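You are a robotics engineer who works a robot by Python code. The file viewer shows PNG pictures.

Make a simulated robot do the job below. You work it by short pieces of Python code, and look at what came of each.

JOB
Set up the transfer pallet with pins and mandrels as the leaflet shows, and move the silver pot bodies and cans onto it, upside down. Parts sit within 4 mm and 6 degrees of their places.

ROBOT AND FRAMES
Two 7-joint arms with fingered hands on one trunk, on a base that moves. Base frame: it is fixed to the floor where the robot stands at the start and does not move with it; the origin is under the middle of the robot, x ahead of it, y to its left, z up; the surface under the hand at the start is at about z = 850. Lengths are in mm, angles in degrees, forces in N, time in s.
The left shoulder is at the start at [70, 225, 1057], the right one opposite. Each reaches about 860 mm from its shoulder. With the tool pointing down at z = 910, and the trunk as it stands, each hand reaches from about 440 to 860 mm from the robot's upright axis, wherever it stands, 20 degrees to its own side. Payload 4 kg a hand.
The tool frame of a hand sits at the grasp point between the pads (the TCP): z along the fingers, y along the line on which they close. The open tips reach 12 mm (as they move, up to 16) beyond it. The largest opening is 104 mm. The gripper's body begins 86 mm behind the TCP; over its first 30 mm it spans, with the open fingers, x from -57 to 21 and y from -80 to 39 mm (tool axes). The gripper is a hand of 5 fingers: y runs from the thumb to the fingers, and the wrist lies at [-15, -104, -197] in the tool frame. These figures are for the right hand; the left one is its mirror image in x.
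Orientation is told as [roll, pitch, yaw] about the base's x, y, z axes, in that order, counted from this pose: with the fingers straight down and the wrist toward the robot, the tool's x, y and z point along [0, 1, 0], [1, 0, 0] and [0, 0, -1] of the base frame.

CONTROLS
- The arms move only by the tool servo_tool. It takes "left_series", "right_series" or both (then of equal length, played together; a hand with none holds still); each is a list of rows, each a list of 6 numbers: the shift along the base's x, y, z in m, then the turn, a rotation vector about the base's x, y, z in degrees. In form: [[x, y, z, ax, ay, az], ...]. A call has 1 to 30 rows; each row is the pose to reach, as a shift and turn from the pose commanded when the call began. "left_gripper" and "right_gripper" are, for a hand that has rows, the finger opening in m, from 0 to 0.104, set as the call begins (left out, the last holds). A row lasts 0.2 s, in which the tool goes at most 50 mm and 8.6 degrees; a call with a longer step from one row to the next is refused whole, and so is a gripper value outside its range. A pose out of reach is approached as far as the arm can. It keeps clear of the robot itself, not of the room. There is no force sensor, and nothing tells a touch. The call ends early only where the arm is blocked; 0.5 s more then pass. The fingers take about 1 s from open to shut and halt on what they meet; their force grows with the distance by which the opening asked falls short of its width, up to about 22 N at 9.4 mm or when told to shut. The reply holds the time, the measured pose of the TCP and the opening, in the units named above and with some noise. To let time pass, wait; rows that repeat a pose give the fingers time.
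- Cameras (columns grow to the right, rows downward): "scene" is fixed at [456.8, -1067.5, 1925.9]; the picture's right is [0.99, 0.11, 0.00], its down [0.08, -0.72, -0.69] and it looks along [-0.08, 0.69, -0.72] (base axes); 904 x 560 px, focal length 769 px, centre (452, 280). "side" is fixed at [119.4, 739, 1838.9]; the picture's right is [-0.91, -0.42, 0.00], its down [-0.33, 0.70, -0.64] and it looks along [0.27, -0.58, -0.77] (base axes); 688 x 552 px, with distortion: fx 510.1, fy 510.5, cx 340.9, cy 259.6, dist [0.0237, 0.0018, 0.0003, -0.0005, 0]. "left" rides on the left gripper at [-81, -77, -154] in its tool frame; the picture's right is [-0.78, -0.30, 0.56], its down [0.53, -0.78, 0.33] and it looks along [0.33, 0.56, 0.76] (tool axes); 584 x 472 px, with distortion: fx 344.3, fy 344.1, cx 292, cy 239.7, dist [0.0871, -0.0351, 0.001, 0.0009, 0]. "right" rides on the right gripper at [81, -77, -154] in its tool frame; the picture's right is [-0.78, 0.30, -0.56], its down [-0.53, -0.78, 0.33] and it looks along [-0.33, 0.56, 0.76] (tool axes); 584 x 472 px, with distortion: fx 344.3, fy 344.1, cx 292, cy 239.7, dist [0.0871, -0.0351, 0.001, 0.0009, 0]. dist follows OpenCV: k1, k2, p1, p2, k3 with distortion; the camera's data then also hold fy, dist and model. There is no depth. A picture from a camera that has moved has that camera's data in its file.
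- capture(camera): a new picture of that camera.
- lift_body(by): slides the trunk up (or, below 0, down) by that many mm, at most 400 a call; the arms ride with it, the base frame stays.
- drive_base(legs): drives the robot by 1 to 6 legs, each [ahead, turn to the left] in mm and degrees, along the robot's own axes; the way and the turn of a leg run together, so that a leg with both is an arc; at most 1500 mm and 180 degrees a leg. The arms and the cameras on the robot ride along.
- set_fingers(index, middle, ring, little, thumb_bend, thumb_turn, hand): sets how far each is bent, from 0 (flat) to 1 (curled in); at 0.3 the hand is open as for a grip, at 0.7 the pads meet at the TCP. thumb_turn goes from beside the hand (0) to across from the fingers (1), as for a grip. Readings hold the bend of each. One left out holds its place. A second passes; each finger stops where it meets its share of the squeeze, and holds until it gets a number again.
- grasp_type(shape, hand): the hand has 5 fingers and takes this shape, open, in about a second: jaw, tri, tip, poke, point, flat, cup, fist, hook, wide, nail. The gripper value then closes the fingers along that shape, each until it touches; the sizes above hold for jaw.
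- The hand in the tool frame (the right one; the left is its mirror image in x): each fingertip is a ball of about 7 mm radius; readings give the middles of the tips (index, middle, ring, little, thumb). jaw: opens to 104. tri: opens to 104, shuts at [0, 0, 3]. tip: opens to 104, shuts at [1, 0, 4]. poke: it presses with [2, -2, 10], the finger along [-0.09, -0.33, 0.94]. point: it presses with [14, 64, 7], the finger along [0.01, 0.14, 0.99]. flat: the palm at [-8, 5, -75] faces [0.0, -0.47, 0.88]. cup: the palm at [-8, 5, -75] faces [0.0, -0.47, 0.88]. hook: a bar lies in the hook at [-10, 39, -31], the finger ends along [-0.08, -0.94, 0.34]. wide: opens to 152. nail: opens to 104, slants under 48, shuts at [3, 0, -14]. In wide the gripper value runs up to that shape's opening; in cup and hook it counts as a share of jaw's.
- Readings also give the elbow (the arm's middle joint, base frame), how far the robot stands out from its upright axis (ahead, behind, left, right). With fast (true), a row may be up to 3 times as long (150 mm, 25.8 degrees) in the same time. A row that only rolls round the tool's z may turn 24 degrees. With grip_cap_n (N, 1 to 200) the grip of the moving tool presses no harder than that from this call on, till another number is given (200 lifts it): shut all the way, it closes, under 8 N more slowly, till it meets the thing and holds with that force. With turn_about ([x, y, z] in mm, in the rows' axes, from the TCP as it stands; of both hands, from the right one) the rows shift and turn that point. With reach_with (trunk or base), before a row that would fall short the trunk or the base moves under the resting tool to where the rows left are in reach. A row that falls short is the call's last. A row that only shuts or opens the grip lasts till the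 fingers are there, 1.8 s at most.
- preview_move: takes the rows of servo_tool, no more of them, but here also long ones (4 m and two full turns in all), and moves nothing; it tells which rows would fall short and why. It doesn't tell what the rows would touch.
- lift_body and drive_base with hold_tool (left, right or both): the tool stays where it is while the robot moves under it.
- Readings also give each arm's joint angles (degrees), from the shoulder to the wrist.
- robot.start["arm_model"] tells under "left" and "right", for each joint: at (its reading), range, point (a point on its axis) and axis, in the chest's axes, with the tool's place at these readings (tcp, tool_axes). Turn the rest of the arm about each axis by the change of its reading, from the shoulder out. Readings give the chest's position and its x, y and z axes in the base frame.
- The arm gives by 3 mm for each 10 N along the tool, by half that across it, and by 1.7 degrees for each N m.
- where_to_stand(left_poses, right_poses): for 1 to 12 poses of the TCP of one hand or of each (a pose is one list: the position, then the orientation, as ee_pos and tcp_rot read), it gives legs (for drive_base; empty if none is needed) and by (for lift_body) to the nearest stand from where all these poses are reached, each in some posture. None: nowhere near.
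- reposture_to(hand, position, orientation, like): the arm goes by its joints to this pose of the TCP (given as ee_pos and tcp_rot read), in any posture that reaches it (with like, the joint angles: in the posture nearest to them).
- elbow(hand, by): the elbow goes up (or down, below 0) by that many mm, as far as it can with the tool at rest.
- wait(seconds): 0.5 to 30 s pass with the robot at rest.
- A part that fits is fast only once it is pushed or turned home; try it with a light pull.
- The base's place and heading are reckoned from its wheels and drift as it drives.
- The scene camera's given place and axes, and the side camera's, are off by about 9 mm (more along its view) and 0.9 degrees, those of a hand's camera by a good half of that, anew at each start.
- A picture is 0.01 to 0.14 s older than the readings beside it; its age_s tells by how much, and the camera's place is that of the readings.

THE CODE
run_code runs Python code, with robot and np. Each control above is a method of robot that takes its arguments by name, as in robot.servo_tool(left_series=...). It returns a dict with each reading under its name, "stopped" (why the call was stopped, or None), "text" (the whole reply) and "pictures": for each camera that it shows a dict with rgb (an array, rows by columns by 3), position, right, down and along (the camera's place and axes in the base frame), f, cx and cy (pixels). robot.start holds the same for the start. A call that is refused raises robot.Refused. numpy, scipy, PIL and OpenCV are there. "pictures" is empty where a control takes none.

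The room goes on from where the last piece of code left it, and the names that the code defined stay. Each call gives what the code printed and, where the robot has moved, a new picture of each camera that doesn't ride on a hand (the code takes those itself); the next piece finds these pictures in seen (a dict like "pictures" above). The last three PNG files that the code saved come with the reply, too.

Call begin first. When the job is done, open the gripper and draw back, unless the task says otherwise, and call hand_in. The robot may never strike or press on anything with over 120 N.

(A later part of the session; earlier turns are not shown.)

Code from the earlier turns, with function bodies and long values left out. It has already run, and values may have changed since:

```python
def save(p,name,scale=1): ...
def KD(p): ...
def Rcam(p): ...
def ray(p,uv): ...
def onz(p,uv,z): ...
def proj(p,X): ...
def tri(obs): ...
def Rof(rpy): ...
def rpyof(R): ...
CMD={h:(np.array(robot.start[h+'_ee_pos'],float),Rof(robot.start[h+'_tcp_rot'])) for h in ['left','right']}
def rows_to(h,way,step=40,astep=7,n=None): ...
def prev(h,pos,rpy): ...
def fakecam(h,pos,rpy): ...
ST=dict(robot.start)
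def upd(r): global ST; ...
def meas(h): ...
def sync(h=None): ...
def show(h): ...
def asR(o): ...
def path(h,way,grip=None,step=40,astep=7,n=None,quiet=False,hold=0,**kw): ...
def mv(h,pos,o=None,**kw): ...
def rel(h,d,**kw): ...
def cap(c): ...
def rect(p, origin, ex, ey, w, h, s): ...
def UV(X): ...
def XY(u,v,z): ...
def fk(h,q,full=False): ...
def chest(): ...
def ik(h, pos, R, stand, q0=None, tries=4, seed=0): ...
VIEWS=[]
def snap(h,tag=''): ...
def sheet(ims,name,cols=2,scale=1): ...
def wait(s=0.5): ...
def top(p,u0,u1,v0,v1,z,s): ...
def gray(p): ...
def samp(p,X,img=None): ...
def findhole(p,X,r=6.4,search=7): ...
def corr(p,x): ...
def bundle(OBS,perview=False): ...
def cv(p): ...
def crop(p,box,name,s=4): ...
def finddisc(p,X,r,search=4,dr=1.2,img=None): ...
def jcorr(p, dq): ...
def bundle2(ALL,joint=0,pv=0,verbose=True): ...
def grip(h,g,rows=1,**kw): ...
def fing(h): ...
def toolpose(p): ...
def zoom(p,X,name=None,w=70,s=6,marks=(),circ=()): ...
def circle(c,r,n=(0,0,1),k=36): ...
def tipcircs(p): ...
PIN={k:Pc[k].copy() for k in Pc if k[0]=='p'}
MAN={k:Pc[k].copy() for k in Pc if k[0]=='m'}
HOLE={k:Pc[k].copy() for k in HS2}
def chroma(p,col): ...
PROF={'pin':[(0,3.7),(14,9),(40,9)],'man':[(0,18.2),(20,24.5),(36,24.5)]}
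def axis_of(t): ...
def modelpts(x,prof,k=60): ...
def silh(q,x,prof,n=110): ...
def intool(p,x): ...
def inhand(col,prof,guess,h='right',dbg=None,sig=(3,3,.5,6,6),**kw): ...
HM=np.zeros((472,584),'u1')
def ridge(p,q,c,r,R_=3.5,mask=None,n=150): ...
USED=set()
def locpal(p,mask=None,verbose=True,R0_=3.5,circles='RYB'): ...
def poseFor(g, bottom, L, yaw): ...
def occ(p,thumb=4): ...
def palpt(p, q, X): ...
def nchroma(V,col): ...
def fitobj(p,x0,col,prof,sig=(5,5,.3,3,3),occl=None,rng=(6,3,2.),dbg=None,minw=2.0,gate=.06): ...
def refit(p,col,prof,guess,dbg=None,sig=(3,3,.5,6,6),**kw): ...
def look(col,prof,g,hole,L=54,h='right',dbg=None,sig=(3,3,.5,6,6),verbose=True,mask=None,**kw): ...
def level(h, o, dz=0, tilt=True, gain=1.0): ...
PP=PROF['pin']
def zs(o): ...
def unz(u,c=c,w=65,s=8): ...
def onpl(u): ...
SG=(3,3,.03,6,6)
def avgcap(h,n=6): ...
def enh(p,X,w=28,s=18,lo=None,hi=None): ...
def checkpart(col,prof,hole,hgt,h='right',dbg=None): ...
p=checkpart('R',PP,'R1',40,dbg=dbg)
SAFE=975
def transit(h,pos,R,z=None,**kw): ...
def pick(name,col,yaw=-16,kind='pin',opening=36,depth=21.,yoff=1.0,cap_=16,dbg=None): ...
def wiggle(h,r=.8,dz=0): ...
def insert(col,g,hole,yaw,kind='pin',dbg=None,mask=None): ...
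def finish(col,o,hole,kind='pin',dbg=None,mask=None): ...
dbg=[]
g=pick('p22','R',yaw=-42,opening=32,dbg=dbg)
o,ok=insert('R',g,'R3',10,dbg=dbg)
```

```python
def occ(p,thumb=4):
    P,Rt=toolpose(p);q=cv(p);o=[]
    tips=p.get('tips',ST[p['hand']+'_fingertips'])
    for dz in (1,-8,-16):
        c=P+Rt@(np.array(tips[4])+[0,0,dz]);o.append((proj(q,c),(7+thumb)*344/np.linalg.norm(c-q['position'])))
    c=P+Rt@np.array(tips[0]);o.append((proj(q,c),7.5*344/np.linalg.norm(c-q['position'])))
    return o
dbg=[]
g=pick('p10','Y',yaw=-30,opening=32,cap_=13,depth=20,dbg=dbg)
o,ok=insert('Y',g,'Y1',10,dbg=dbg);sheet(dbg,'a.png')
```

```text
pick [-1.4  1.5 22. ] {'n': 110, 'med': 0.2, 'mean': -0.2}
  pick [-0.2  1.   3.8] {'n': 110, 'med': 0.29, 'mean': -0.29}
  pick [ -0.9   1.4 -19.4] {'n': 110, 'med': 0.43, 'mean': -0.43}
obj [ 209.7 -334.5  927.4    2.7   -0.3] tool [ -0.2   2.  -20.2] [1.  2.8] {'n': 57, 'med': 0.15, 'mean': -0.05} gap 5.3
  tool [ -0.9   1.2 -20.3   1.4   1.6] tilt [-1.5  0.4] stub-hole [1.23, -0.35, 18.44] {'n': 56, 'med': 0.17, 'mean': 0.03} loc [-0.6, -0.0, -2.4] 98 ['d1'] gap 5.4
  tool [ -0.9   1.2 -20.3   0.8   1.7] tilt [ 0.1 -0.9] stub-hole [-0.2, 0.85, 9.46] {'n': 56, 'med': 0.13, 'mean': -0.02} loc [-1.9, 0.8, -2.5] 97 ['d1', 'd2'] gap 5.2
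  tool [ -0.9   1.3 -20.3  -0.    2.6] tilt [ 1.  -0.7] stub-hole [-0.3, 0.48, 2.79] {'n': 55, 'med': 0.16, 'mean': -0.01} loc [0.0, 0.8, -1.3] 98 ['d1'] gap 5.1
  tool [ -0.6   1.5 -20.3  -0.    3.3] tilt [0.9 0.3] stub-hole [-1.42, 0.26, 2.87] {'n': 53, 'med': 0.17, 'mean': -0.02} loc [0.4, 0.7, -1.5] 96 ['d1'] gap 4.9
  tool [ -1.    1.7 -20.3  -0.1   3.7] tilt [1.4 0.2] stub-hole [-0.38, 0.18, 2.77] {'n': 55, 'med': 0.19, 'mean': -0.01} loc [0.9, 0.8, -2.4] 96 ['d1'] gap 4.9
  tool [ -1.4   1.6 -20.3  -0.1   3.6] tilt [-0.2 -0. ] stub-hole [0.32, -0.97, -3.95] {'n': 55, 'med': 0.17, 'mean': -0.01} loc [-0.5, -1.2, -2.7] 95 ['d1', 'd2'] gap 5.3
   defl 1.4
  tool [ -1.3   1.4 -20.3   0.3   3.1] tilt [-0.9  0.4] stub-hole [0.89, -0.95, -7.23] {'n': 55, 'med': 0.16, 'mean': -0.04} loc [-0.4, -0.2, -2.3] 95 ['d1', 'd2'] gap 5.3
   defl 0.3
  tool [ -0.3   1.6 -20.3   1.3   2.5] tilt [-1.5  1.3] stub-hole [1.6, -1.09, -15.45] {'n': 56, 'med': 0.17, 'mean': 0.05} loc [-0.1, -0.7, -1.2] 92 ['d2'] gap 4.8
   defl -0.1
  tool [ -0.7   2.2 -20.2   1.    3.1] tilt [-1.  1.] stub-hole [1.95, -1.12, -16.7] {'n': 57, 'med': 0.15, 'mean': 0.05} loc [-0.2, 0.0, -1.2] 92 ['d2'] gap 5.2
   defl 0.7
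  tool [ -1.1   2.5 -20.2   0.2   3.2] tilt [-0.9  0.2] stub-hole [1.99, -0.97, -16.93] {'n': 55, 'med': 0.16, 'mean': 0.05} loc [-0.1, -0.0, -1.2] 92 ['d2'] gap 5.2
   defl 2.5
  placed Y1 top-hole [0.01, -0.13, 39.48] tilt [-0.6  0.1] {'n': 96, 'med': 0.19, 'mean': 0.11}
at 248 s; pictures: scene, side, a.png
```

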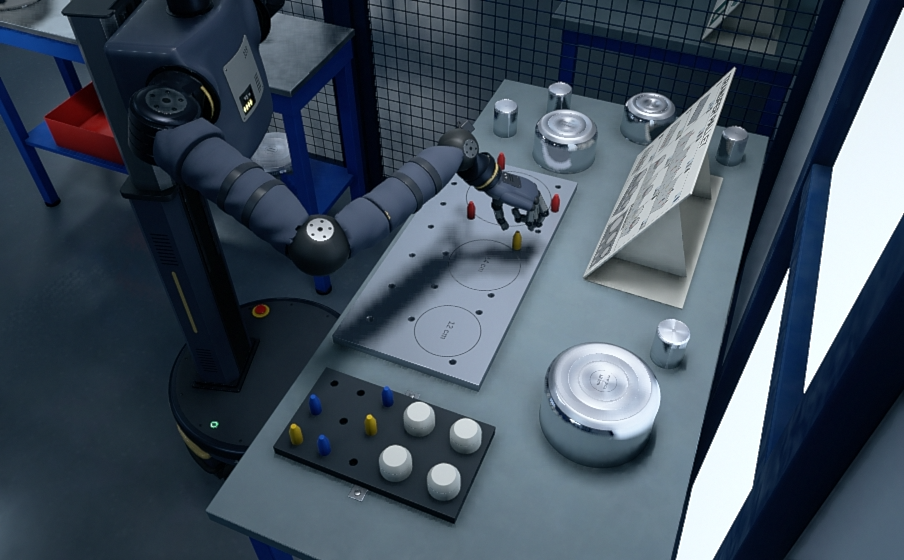

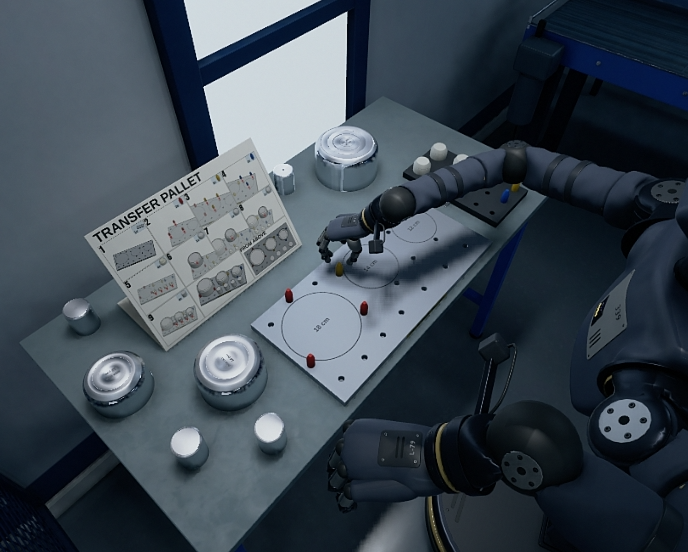

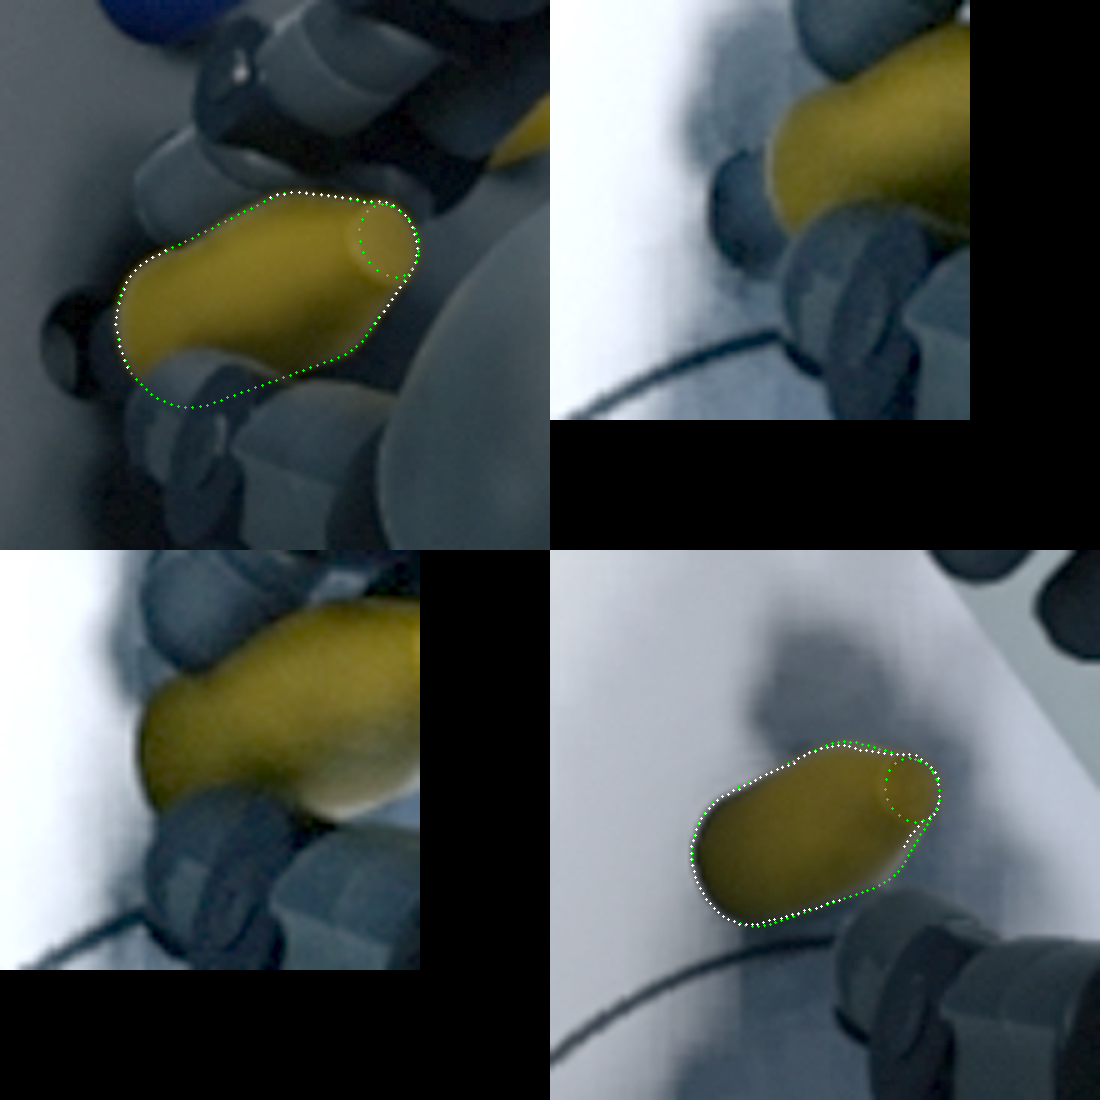

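```python
fing('right')
def pick(name,col,yaw=-16,kind='pin',opening=32,depth=21.,yoff=1.0,cap_=14,dbg=None,shape='tri',xoff=0.):
    prof=PROF[kind];X=(PIN if kind=='pin' else MAN)[name]+[0,0,2.3]
    R=Rof((0,0,yaw));off=np.array([xoff,yoff,0])
    P=CMD['right'][0]
    if P[2]<SAFE-1: mv('right',np.r_[P[:2],SAFE],quiet=True)
    upd(robot.grasp_type(shape=shape,hand='right'));grip('right',opening);fing('right')
    transit('right',X+[0,0,20]-R@off,R,quiet=True);wait(.5)
    for dz in (-18,-(depth+4),0):
        p=snap('right');p['tips']=ST['right_fingertips'];P,Rt=toolpose(p)
        x,info=fitobj(p,np.r_[X+[0,0,P[2]-CMD['right'][0][2]],0,0],col,prof,sig=(5,5,.03,.1,.1),occl=occ(p))
        d=x[:3]-Rt@off-P;d[2]=0;print('  pick',intool(p,x)[0],info,round(P[2]-CMD['right'][0][2],1))
        if info['n']<40 or np.linalg.norm(d)>6: raise RuntimeError('pick fit doubtful')
        if dz==0 and np.linalg.norm(d)<.7: break
        rel('right',d+[0,0,dz],step=10,quiet=True);wait(.5)
    t,a=intool(p,x)
    grip('right',0,grip_cap_n=cap_);wait(.5)
    path('right',[(CMD['right'][0]+[0,0,20],None)],step=5,quiet=True)
    p,x,g=inhand(col,prof,[xoff,yoff+.5,t[2],0,0],sig=SG,dbg=dbg);fing('right')
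    rel('right',[0,0,SAFE-CMD['right'][0][2]],step=20,quiet=True)
    return g
dbg=[]
g=pick('p21','Y',yaw=-16,dbg=dbg)
o,ok=insert('Y',g,'Y2',0,dbg=dbg);sheet(dbg,'a.png')
```

```text
tri gap 35.3 bend [0.57, 0.57, 0.95, 0.97, 0.56, 1.0] tips [[9.3, 23.7, 3.7], [-8.5, 24.2, 4.0], [-25.7, -6.7, -55.6], [-37.9, -8.2, -61.9], [-0.2, -25.2, 3.5]]
tri gap 32.5 bend [0.58, 0.57, 0.95, 0.96, 0.58, 1.0] tips [[8.4, 22.8, 4.0], [-9.3, 24.3, 4.3], [-25.7, -6.7, -55.6], [-35.7, -8.0, -62.3], [0.0, -23.9, 2.9]]
  pick [-1.9  1.1 20. ] {'n': 102, 'med': 0.19, 'mean': -0.16} -0.2
  pick [0.2 1.1 2. ] {'n': 110, 'med': 0.17, 'mean': -0.14} -0.0
  pick [  0.4   0.3 -23. ] {'n': 110, 'med': 0.13, 'mean': -0.1} -0.4
obj [ 241.2 -405.6  929.2    1.1   -0.6] tool [  0.3   2.4 -23. ] [-0.3  1.3] {'n': 56, 'med': 0.15, 'mean': -0.05} gap 8.3
tri gap 8.3 bend [0.66, 0.67, 1.0, 1.0, 0.67, 1.0] tips [[8.8, 11.8, 3.8], [-9.6, 11.0, 4.4], [-25.6, -5.0, -65.2], [-37.3, -5.1, -70.4], [1.0, -12.7, 3.0]]
  tool [  0.5   2.  -23.   -0.2   0.9] tilt [-0.7  0.1] stub-hole [0.5, 2.26, 18.9] {'n': 56, 'med': 0.13, 'mean': 0.03} loc [-0.3, 1.0, 0.4] 107 ['d2'] gap 8.7
  tool [  0.6   2.  -23.   -0.1   0.9] tilt [0.2 0.3] stub-hole [-0.88, -1.41, 9.85] {'n': 56, 'med': 0.14, 'mean': 0.03} loc [-1.3, 1.2, -0.4] 108 ['d2'] gap 8.7
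  tool [  0.6   2.1 -23.   -0.    1.1] tilt [ 0.  -0.3] stub-hole [0.51, 1.01, 3.13] {'n': 56, 'med': 0.18, 'mean': -0.01} loc [-0.8, 1.0, -0.3] 97 ['d2'] gap 8.7
  tool [  0.6   2.1 -23.   -0.1   1.4] tilt [ 0.2 -0.4] stub-hole [-0.51, -0.16, 2.38] {'n': 57, 'med': 0.17, 'mean': 0.02} loc [0.5, 0.3, 0.2] 101 ['d2'] gap 8.7
  tool [  0.6   2.1 -23.   -0.1   1.1] tilt [ 0.1 -0.3] stub-hole [0.61, -0.22, 3.31] {'n': 57, 'med': 0.13, 'mean': 0.01} loc [-0.9, 0.7, -0.7] 102 ['d2'] gap 8.7
  tool [  1.    2.5 -23.    0.9   2.4] tilt [1.3 0.8] stub-hole [-1.05, -0.19, -4.54] {'n': 56, 'med': 0.18, 'mean': -0.0} loc [0.0, 1.3, -1.3] 96 ['d2'] gap 8.9
   defl 0.4
  tool [  1.    2.4 -23.   -0.9   4.1] tilt [ 3. -1.] stub-hole [-2.53, 1.18, -6.92] {'n': 57, 'med': 0.23, 'mean': -0.04} loc [-0.9, 0.9, -0.8] 94 ['d2'] gap 9.7
   defl -0.1
  tool [  0.6   2.6 -23.    0.3   2. ] tilt [0.8 0.3] stub-hole [-0.12, -0.21, -13.93] {'n': 57, 'med': 0.16, 'mean': 0.04} loc [0.2, 1.0, -0.3] 87 [] gap 8.4
   defl 2.1
  placed Y2 top-hole [0.12, 0.1, 40.53] tilt [0.1 0.1] {'n': 110, 'med': 0.1, 'mean': 0.01}
at 281 s; pictures: scene, side, a.png
```

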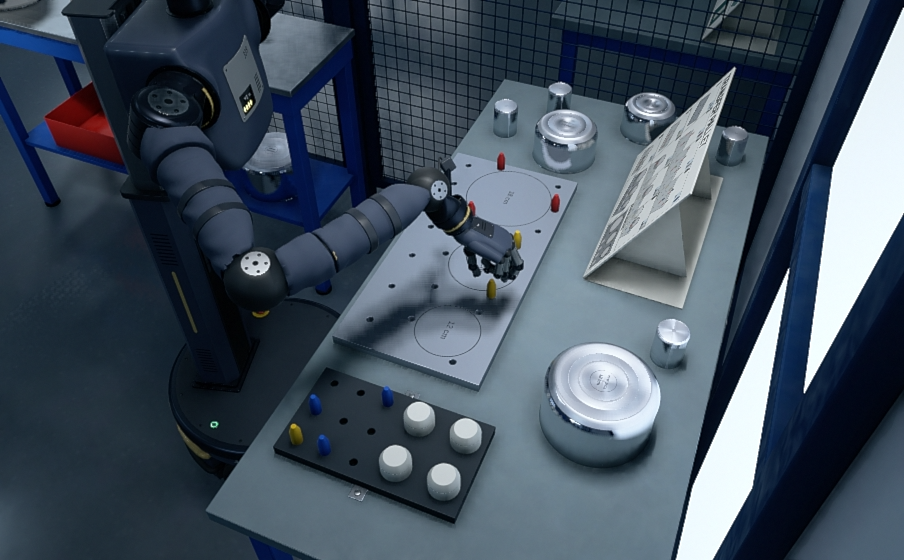

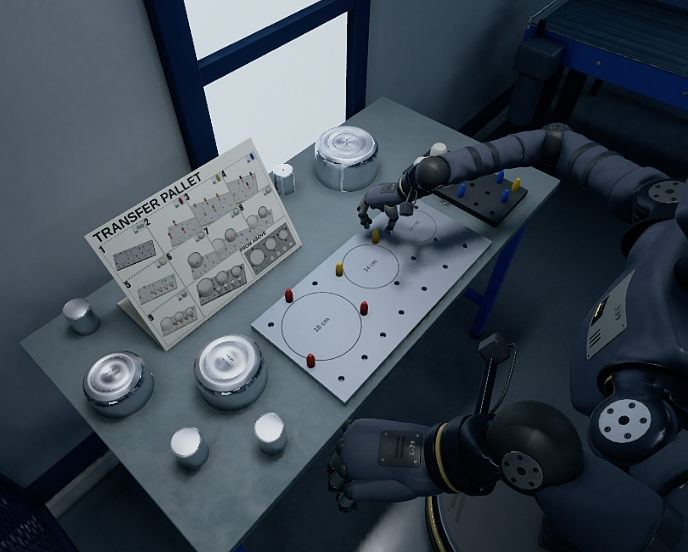

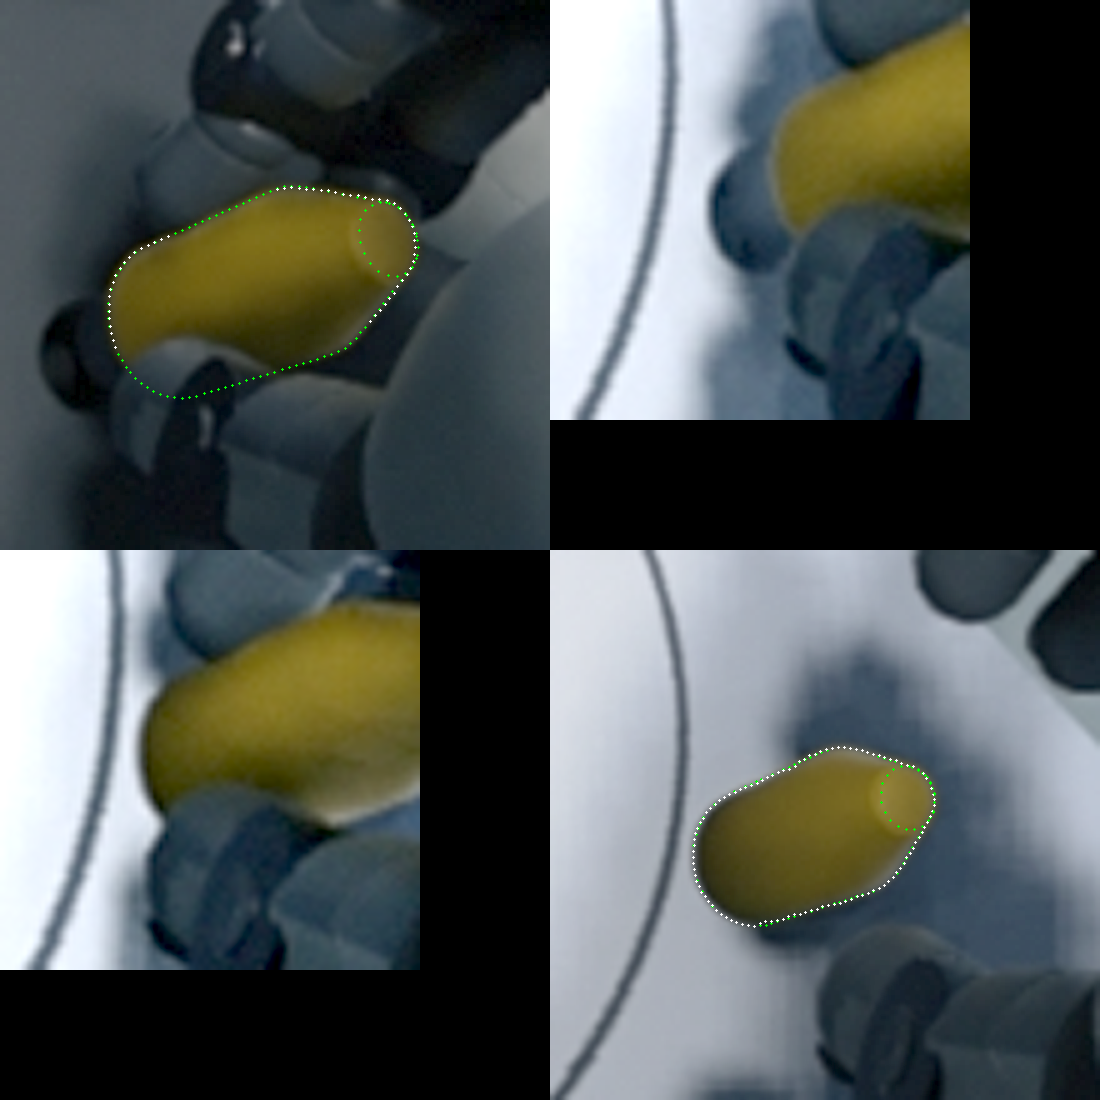

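```python
dbg=[]
g=pick('p02','Y',yaw=-35,dbg=dbg)
o,ok=insert('Y',g,'Y3',0,dbg=dbg);sheet(dbg,'a.png',cols=4,scale=.6)
```

```text
tri gap 33.2 bend [0.58, 0.58, 0.95, 0.96, 0.57, 1.0] tips [[7.1, 22.4, 4.5], [-9.5, 23.5, 4.4], [-24.8, -7.4, -54.7], [-36.6, -7.6, -61.7], [-0.3, -24.0, 3.1]]
  pick [-0.6  0.8 20. ] {'n': 110, 'med': 0.12, 'mean': 0.04} 0.1
  pick [-0.5  0.6  2. ] {'n': 110, 'med': 0.1, 'mean': 0.0} 0.7
  pick [  0.4   1.5 -23. ] {'n': 110, 'med': 0.11, 'mean': 0.02} 0.6
obj [ 129.6 -433.7  928.8    2.1   -0.2] tool [  0.7   2.2 -23. ] [1. 2.] {'n': 53, 'med': 0.11, 'mean': 0.0} gap 11.6
tri gap 11.6 bend [0.67, 0.68, 1.0, 1.0, 0.64, 1.0] tips [[8.0, 11.2, 3.9], [-10.1, 11.0, 2.8], [-25.0, -4.8, -65.5], [-37.2, -6.0, -71.9], [1.1, -13.0, 1.6]]
  tool [  0.4   2.1 -23.    2.    1.6] tilt [-0.8  0.8] stub-hole [0.55, 0.6, 18.52] {'n': 54, 'med': 0.15, 'mean': -0.0} loc [-0.2, -0.4, -1.2] 128 ['M1', 'd2'] gap 11.3
  tool [  0.4   2.3 -23.    2.    2.2] tilt [0.8 0.5] stub-hole [-0.37, -0.65, 8.8] {'n': 54, 'med': 0.19, 'mean': 0.01} loc [0.2, 0.2, -1.4] 124 ['M1', 'd2'] gap 11.3
  tool [  0.4   1.3 -23.    1.5   2. ] tilt [-0.1 -0.6] stub-hole [-0.62, 0.54, 3.65] {'n': 52, 'med': 0.19, 'mean': 0.02} loc [0.5, -0.6, -1.4] 123 ['M1', 'd2'] gap 10.8
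  tool [  0.3   1.1 -23.    1.    1.2] tilt [-0.6 -1.2] stub-hole [0.88, 1.07, 3.55] {'n': 53, 'med': 0.19, 'mean': 0.02} loc [0.8, -0.7, -1.5] 123 ['M1', 'd2'] gap 10.4
  tool [  0.3   1.  -23.    0.4   1.9] tilt [ 0.3 -0.6] stub-hole [-1.19, 0.52, 3.38] {'n': 54, 'med': 0.24, 'mean': 0.01} loc [-0.2, 0.9, -2.9] 122 ['M1', 'd2'] gap 10.4
  tool [  0.4   1.6 -23.    0.2   3.1] tilt [ 1.6 -0.8] stub-hole [-0.02, 0.2, -4.76] {'n': 54, 'med': 0.14, 'mean': 0.0} loc [1.1, 0.2, -1.1] 119 ['M1', 'd2'] gap 10.1
   defl -1.0
  tool [  0.4   1.6 -23.    0.1   2.9] tilt [ 1.5 -1. ] stub-hole [-0.16, 0.42, -6.76] {'n': 54, 'med': 0.15, 'mean': 0.0} loc [0.4, 0.4, -1.7] 118 ['M1', 'd2'] gap 10.1
   defl 0.1
  tool [  0.7   1.4 -23.    1.1   2.1] tilt [0.5 0.1] stub-hole [0.63, 0.09, -14.43] {'n': 54, 'med': 0.15, 'mean': 0.06} loc [-0.8, 0.6, -0.9] 116 ['M1'] gap 10.2
   defl 1.3
  tool [  0.6   1.3 -23.    1.4   2. ] tilt [0.3 0.4] stub-hole [0.82, -0.06, -14.75] {'n': 55, 'med': 0.08, 'mean': 0.02} loc [-0.8, 0.6, -0.9] 116 ['M1'] gap 10.4
   defl 3.0
  placed Y3 top-hole [0.39, 0.33, 39.83] tilt [-0.5  0.2] {'n': 104, 'med': 0.18, 'mean': 0.03}
at 314 s; pictures: scene, side, a.png
```

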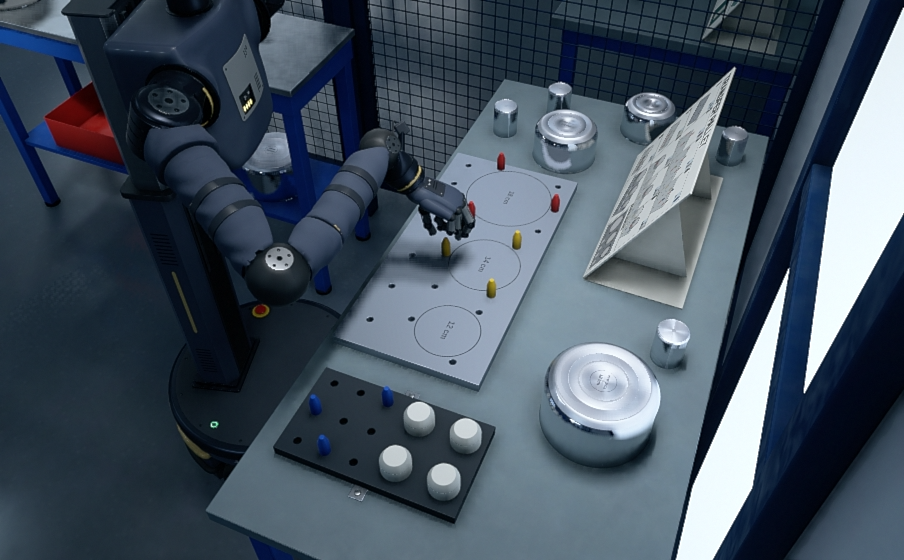

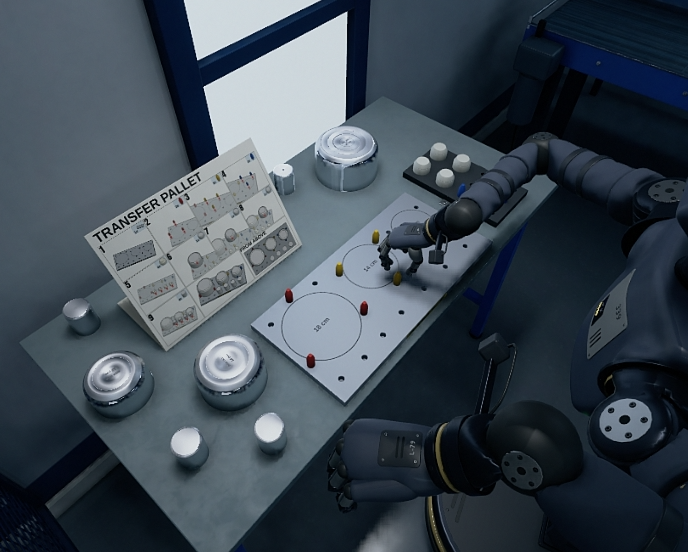

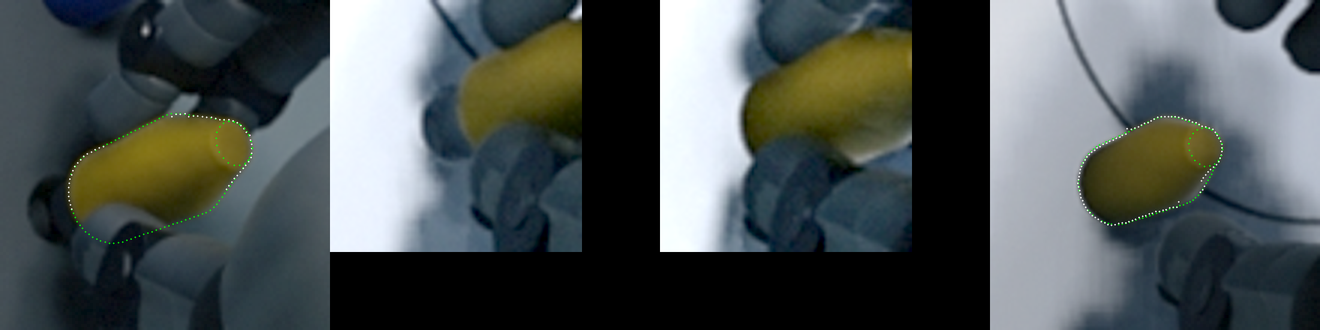

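```python
dbg=[]
g=pick('p01','B',yaw=-16,dbg=dbg)
o,ok=insert('B',g,'B1',-12,dbg=dbg);sheet(dbg,'a.png',cols=4,scale=.6)
```

```text
tri gap 31.2 bend [0.58, 0.58, 0.95, 0.96, 0.58, 1.0] tips [[8.8, 22.6, 3.4], [-9.3, 22.8, 4.0], [-24.8, -7.3, -54.9], [-35.4, -7.8, -62.7], [0.2, -23.2, 2.4]]
  pick [-1.9  1.2 20. ] {'n': 98, 'med': 0.17, 'mean': -0.13} -1.6
  pick [0.5 0.2 2. ] {'n': 92, 'med': 0.12, 'mean': -0.04} 0.5
  pick [ -0.    0.4 -23. ] {'n': 95, 'med': 0.12, 'mean': 0.04} 1.5
obj [ 143.8 -379.   930.1    0.6   -1.5] tool [ -2.    1.3 -23. ] [-1.2  1.3] {'n': 54, 'med': 0.13, 'mean': 0.01} gap 9.7
tri gap 9.7 bend [0.68, 0.67, 1.0, 1.0, 0.65, 1.0] tips [[7.2, 9.2, 4.8], [-9.0, 10.9, 3.4], [-24.6, -4.2, -66.0], [-36.6, -5.6, -71.0], [-0.1, -12.9, 3.0]]
  tool [ -2.4   1.3 -23.    0.1   1.2] tilt [0.  1.4] stub-hole [-0.26, 0.52, 19.02] {'n': 53, 'med': 0.16, 'mean': -0.01} loc [-1.2, -0.2, -1.6] 95 [] gap 9.1
  tool [ -2.3   2.5 -23.   -0.3   2.6] tilt [ 1.4 -0.5] stub-hole [0.07, 0.53, 9.47] {'n': 59, 'med': 0.18, 'mean': -0.03} loc [-1.3, 1.4, -1.2] 95 [] gap 9.2
  tool [ -2.3   2.5 -23.   -0.3   2.4] tilt [-0.2 -0.2] stub-hole [-0.22, -0.06, 3.21] {'n': 60, 'med': 0.18, 'mean': 0.0} loc [0.4, -0.1, -0.2] 92 [] gap 9.2
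  tool [ -1.9   2.6 -23.    0.2   2.5] tilt [0.1 0.2] stub-hole [-0.15, -0.24, -4.4] {'n': 59, 'med': 0.25, 'mean': -0.0} loc [-1.6, -0.4, -1.4] 91 [] gap 9.2
   defl 0.1
  tool [  0.5   2.3 -23.    1.8   4.8] tilt [2.6 1.4] stub-hole [-2.22, 1.35, -6.32] {'n': 52, 'med': 0.31, 'mean': -0.01} loc [-1.2, 0.9, -1.3] 89 [] gap 9.2
   defl 0.5
  tool [ -0.6   2.2 -23.    1.5   2.3] tilt [0.1 1.7] stub-hole [-0.04, -0.46, -13.9] {'n': 53, 'med': 0.15, 'mean': -0.01} loc [0.1, 2.3, -1.0] 89 [] gap 9.2
   defl 2.4
  placed B1 top-hole [0.16, 0.11, 39.87] tilt [0.  0.2] {'n': 98, 'med': 0.18, 'mean': -0.0}
at 342 s; pictures: scene, side, a.png
```

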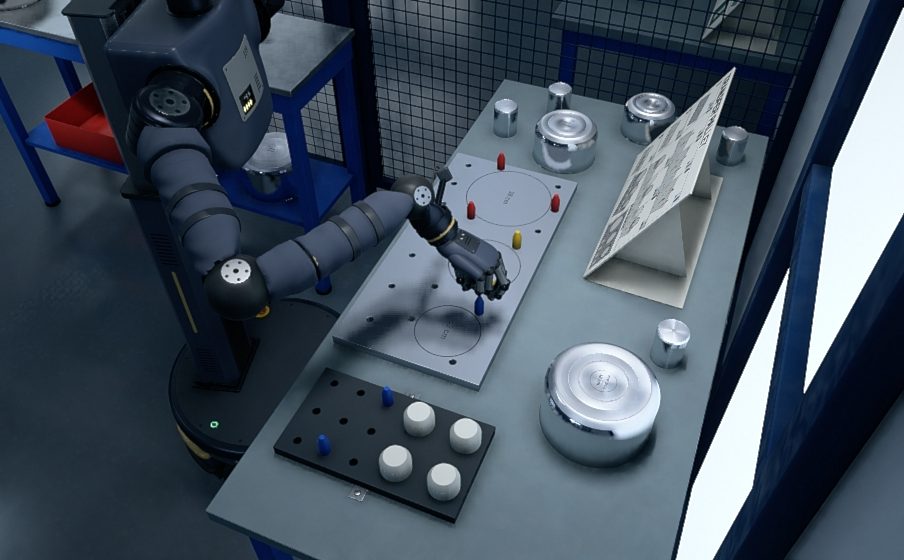

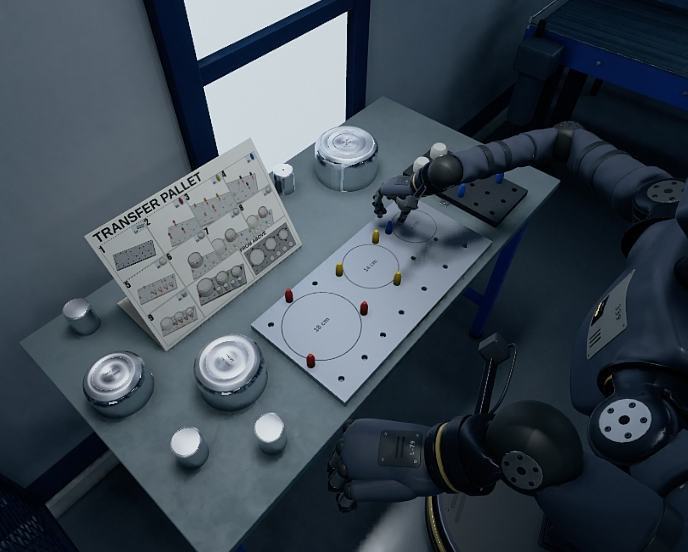

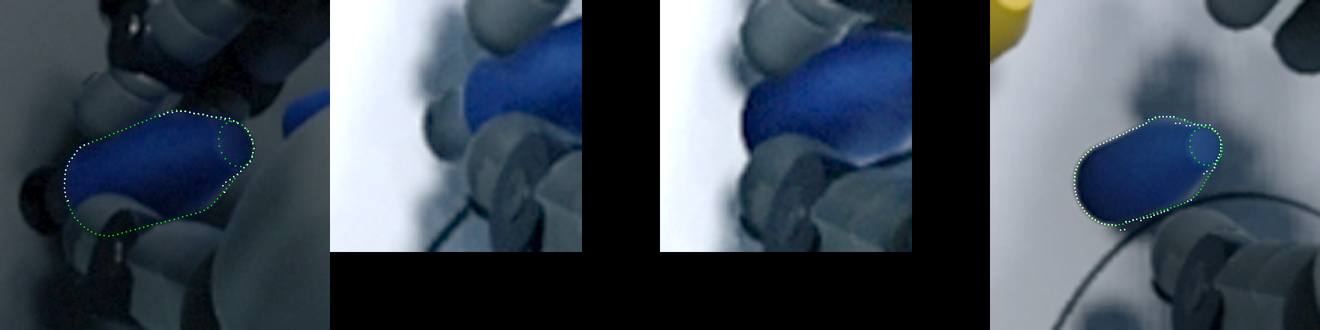

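```python
dbg=[]
g=pick('p12','B',yaw=-20,dbg=dbg)
o,ok=insert('B',g,'B2',-12,dbg=dbg)
if ok:
    g=pick('p20','B',yaw=8,dbg=dbg)
    o,ok=insert('B',g,'B3',-10,dbg=dbg)
sheet(dbg,'a.png',cols=4,scale=.6)
```

```text
tri gap 29.9 bend [0.58, 0.58, 0.95, 0.96, 0.59, 1.0] tips [[9.1, 22.4, 4.4], [-9.1, 22.1, 3.9], [-24.4, -6.4, -55.9], [-37.9, -7.8, -62.2], [0.6, -22.7, 2.7]]
  pick [-1.9  0.4 20. ] {'n': 110, 'med': 0.15, 'mean': 0.04} 0.2
  pick [0.2 1.1 2. ] {'n': 109, 'med': 0.12, 'mean': -0.04} 0.6
  pick [  0.6   0.5 -23. ] {'n': 107, 'med': 0.15, 'mean': 0.14} 1.0
obj [ 176.1 -446.8  929.2    1.2   -0.8] tool [  0.    2.8 -23. ] [-0.3  1.3] {'n': 54, 'med': 0.14, 'mean': 0.04} gap 8.2
tri gap 8.2 bend [0.66, 0.65, 1.0, 1.0, 0.67, 1.0] tips [[8.3, 12.6, 4.3], [-7.7, 13.0, 3.8], [-26.1, -4.1, -65.0], [-37.0, -5.9, -70.2], [0.8, -11.5, 2.4]]
  tool [  0.2   3.4 -23.    0.9   2.7] tilt [1.5 1. ] stub-hole [-1.3, 1.3, 19.01] {'n': 52, 'med': 0.2, 'mean': -0.01} loc [0.8, 1.4, -1.3] 118 [] gap 8.5
  tool [  0.1   3.3 -23.    0.1   1.3] tilt [-1.4 -0.5] stub-hole [1.08, 0.17, 10.11] {'n': 51, 'med': 0.19, 'mean': 0.01} loc [0.0, -1.0, -1.2] 113 [] gap 8.5
  tool [  0.1   3.3 -23.    0.2   1.2] tilt [-0.2  0.3] stub-hole [1.17, 0.16, 3.04] {'n': 53, 'med': 0.18, 'mean': 0.03} loc [-0.2, 0.1, 0.1] 107 [] gap 8.5
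  tool [  0.1   3.1 -23.    0.6   1.1] tilt [-0.1  0.6] stub-hole [-0.46, -0.56, 2.9] {'n': 53, 'med': 0.14, 'mean': 0.03} loc [-0.8, 0.1, -0.8] 106 [] gap 8.9
  tool [ -0.    3.  -23.    1.7   2. ] tilt [1.  1.6] stub-hole [-1.66, -1.44, 2.96] {'n': 53, 'med': 0.24, 'mean': 0.0} loc [-0.8, 0.1, -0.8] 106 [] gap 9.2
  tool [  0.4   3.5 -23.    3.    2.7] tilt [0.8 0.9] stub-hole [0.44, -0.32, -1.41] {'n': 56, 'med': 0.17, 'mean': 0.03} loc [-0.5, 0.7, -0.9] 95 [] gap 9.0
   defl 3.0
  tool [  1.1   3.5 -22.9   3.8   5.2] tilt [3.6 1. ] stub-hole [-1.62, 0.64, -6.98] {'n': 51, 'med': 0.33, 'mean': -0.16} loc [0.1, 1.3, -0.7] 90 [] gap 8.8
   defl -0.4
  tool [  0.1   3.2 -23.    3.2   2.8] tilt [0.8 0.9] stub-hole [0.05, -0.28, -13.94] {'n': 52, 'med': 0.24, 'mean': 0.05} loc [0.3, 1.6, -0.9] 83 [] gap 8.8
   defl 2.9
  placed B2 top-hole [0.41, 0.22, 40.28] tilt [0.1 0.5] {'n': 110, 'med': 0.16, 'mean': 0.03}
tri gap 32.5 bend [0.58, 0.58, 0.95, 0.96, 0.57, 1.0] tips [[9.8, 23.3, 3.6], [-9.0, 22.9, 3.1], [-25.0, -7.5, -54.8], [-37.4, -8.1, -61.7], [-0.4, -24.2, 2.9]]
  pick [-2.2 -0.  20. ] {'n': 100, 'med': 0.14, 'mean': -0.11} -1.0
  pick [0.1 1.1 2. ] {'n': 110, 'med': 0.17, 'mean': -0.13} -0.7
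  pick [  0.5   0.8 -23. ] {'n': 110, 'med': 0.15, 'mean': -0.13} 0.4
obj [ 258.6 -347.2  928.8    1.8   -0.5] tool [ -0.5   1.8 -23. ] [-0.9  1.7] {'n': 55, 'med': 0.14, 'mean': -0.02} gap 8.3
tri gap 8.3 bend [0.67, 0.67, 1.0, 1.0, 0.66, 1.0] tips [[8.3, 9.9, 3.6], [-9.0, 11.3, 4.1], [-24.4, -3.7, -64.6], [-36.6, -6.2, -70.7], [0.1, -13.4, 3.1]]
  tool [ -0.2   1.4 -23.    0.8   0.8] tilt [-0.6  2. ] stub-hole [0.85, 1.14, 18.93] {'n': 54, 'med': 0.2, 'mean': -0.0} loc [1.4, 1.5, -1.0] 149 ['M3', 'd3'] gap 8.8
  tool [ -0.1   2.1 -23.    0.9   1.7] tilt [0.9 0.2] stub-hole [-0.28, -0.89, 9.56] {'n': 58, 'med': 0.19, 'mean': -0.01} loc [-0.6, -0.0, -1.0] 146 ['M3', 'd3'] gap 8.5
  tool [ -0.1   2.  -23.    0.9   1.5] tilt [-0.  -0.4] stub-hole [-0.03, 0.75, 2.67] {'n': 57, 'med': 0.17, 'mean': -0.0} loc [0.4, -0.2, -1.6] 144 ['M3', 'd3'] gap 8.5
  tool [ -0.2   2.1 -23.    0.8   1.5] tilt [-0.1 -0.4] stub-hole [0.18, -0.22, 2.53] {'n': 57, 'med': 0.21, 'mean': 0.0} loc [0.9, 2.2, -1.9] 145 ['M3', 'd3'] gap 8.5
  tool [ -0.3   2.4 -23.   -4.8   6.8] tilt [ 4.2 -6.8] stub-hole [-3.36, 5.42, -3.97] {'n': 52, 'med': 0.3, 'mean': -0.1} loc [-0.0, 0.0, -1.4] 141 ['M3', 'd3'] gap 8.5
   defl -0.5
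  tool [ -0.2   2.4 -23.   -2.8   5.7] tilt [ 3.4 -4.7] stub-hole [-2.58, 3.54, -6.28] {'n': 55, 'med': 0.36, 'mean': 0.02} loc [0.7, 1.7, -1.6] 140 ['M3', 'd3'] gap 8.5
   defl 0.1
  tool [  0.3   2.6 -23.    1.6   2.2] tilt [0.6 0.3] stub-hole [0.49, -0.39, -15.14] {'n': 55, 'med': 0.12, 'mean': 0.03} loc [-0.1, 0.5, -1.9] 136 ['M3', 'd3'] gap 8.6
   defl 1.9
  placed B3 top-hole [0.21, 0.07, 39.31] tilt [0.1 0.2] {'n': 110, 'med': 0.2, 'mean': 0.1}
at 399 s; pictures: scene, side, a.png
```

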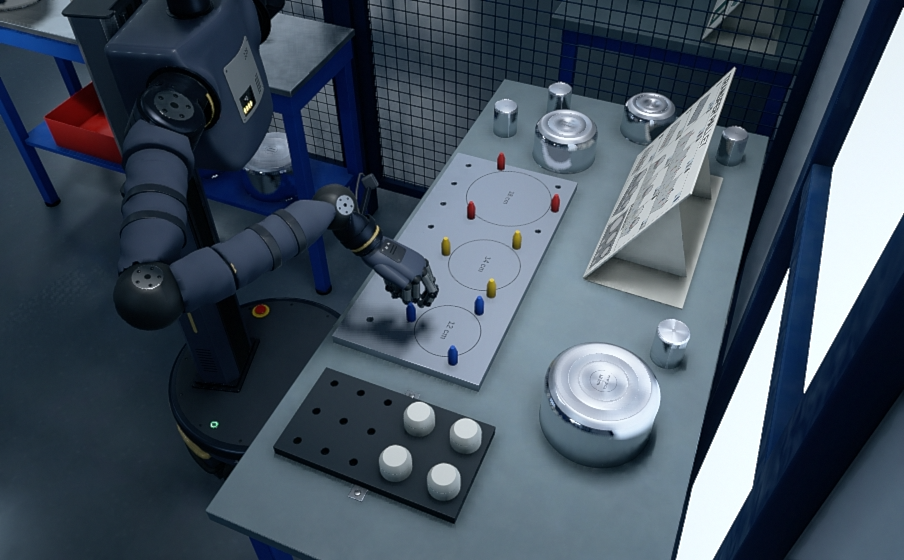

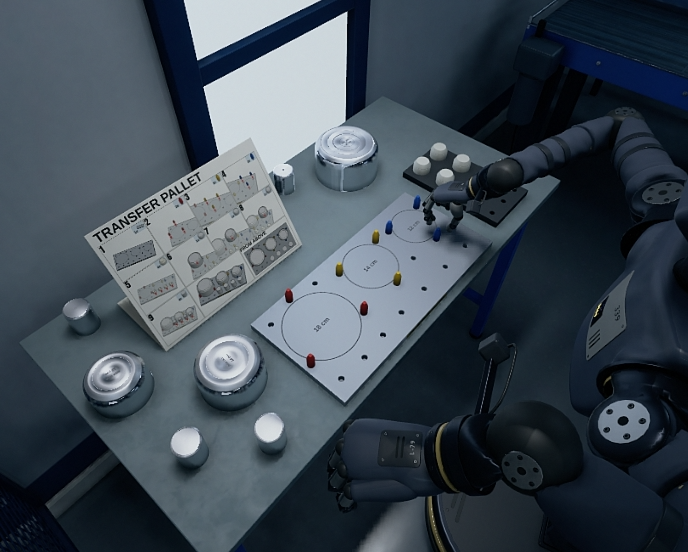

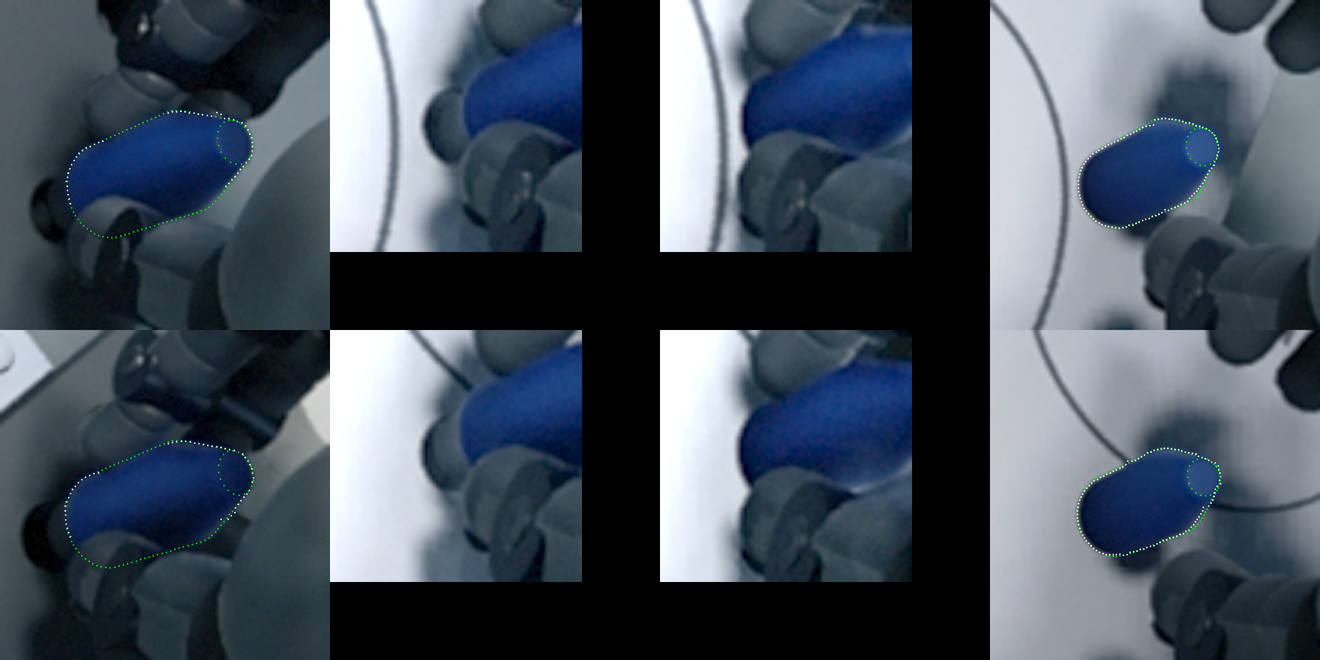

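```python
mv('right',np.r_[CMD['right'][0][:2],SAFE],quiet=True)
grip('right',66)
transit('right',MAN['m00']+[-10,0,45],Rof((0,0,-16)));wait(.5)
p=snap('right');p['tips']=ST['right_fingertips'];fing('right')
PM=PROF['man']
dbg=[]
for v,k in [(p,'m00'),(VIEWS[15],'m00'),(VIEWS[12],'m00'),(VIEWS[12],'m01')]:
    x,info=fitobj(v,np.r_[MAN[k]+[0,0,1.5],0,0],'W',PM,sig=(5,5,.03,.1,.1),dbg=dbg);print(x-np.r_[MAN[k],0,0],info)
sheet(dbg,'a.png');save(p,'b.png',1.5)
```

```text
right t 402.9 pos [ 303.1 -379.8  948. ] rot [ -0.1   0.1 -15.9] gap 67.5 err [-1.7  0.7 -0.1] elbow [-102.4 -412.3 1188.4] chest [-201.1  144.2 1202. ]
tri gap 67.5 bend [0.45, 0.45, 0.95, 0.96, 0.44, 0.99] tips [[8.9, 39.3, 4.5], [-9.3, 39.2, 3.8], [-25.4, -7.0, -56.2], [-36.1, -7.5, -61.3], [0.4, -40.9, 3.0]]
[-0.3 -0.3  1.5 -0.  -0. ] {'n': 58, 'med': 0.49, 'mean': -0.21}
[-2.3 -0.7  1.5 -0.  -0. ] {'n': 91, 'med': 0.49, 'mean': 0.03}
[-2.2 -0.   1.5 -0.   0. ] {'n': 64, 'med': 0.23, 'mean': 0.11}
[-1.1  0.3  1.5  0.   0. ] {'n': 73, 'med': 0.16, 'mean': 0.03}
at 403 s; pictures: scene, side, a.png, b.png
```

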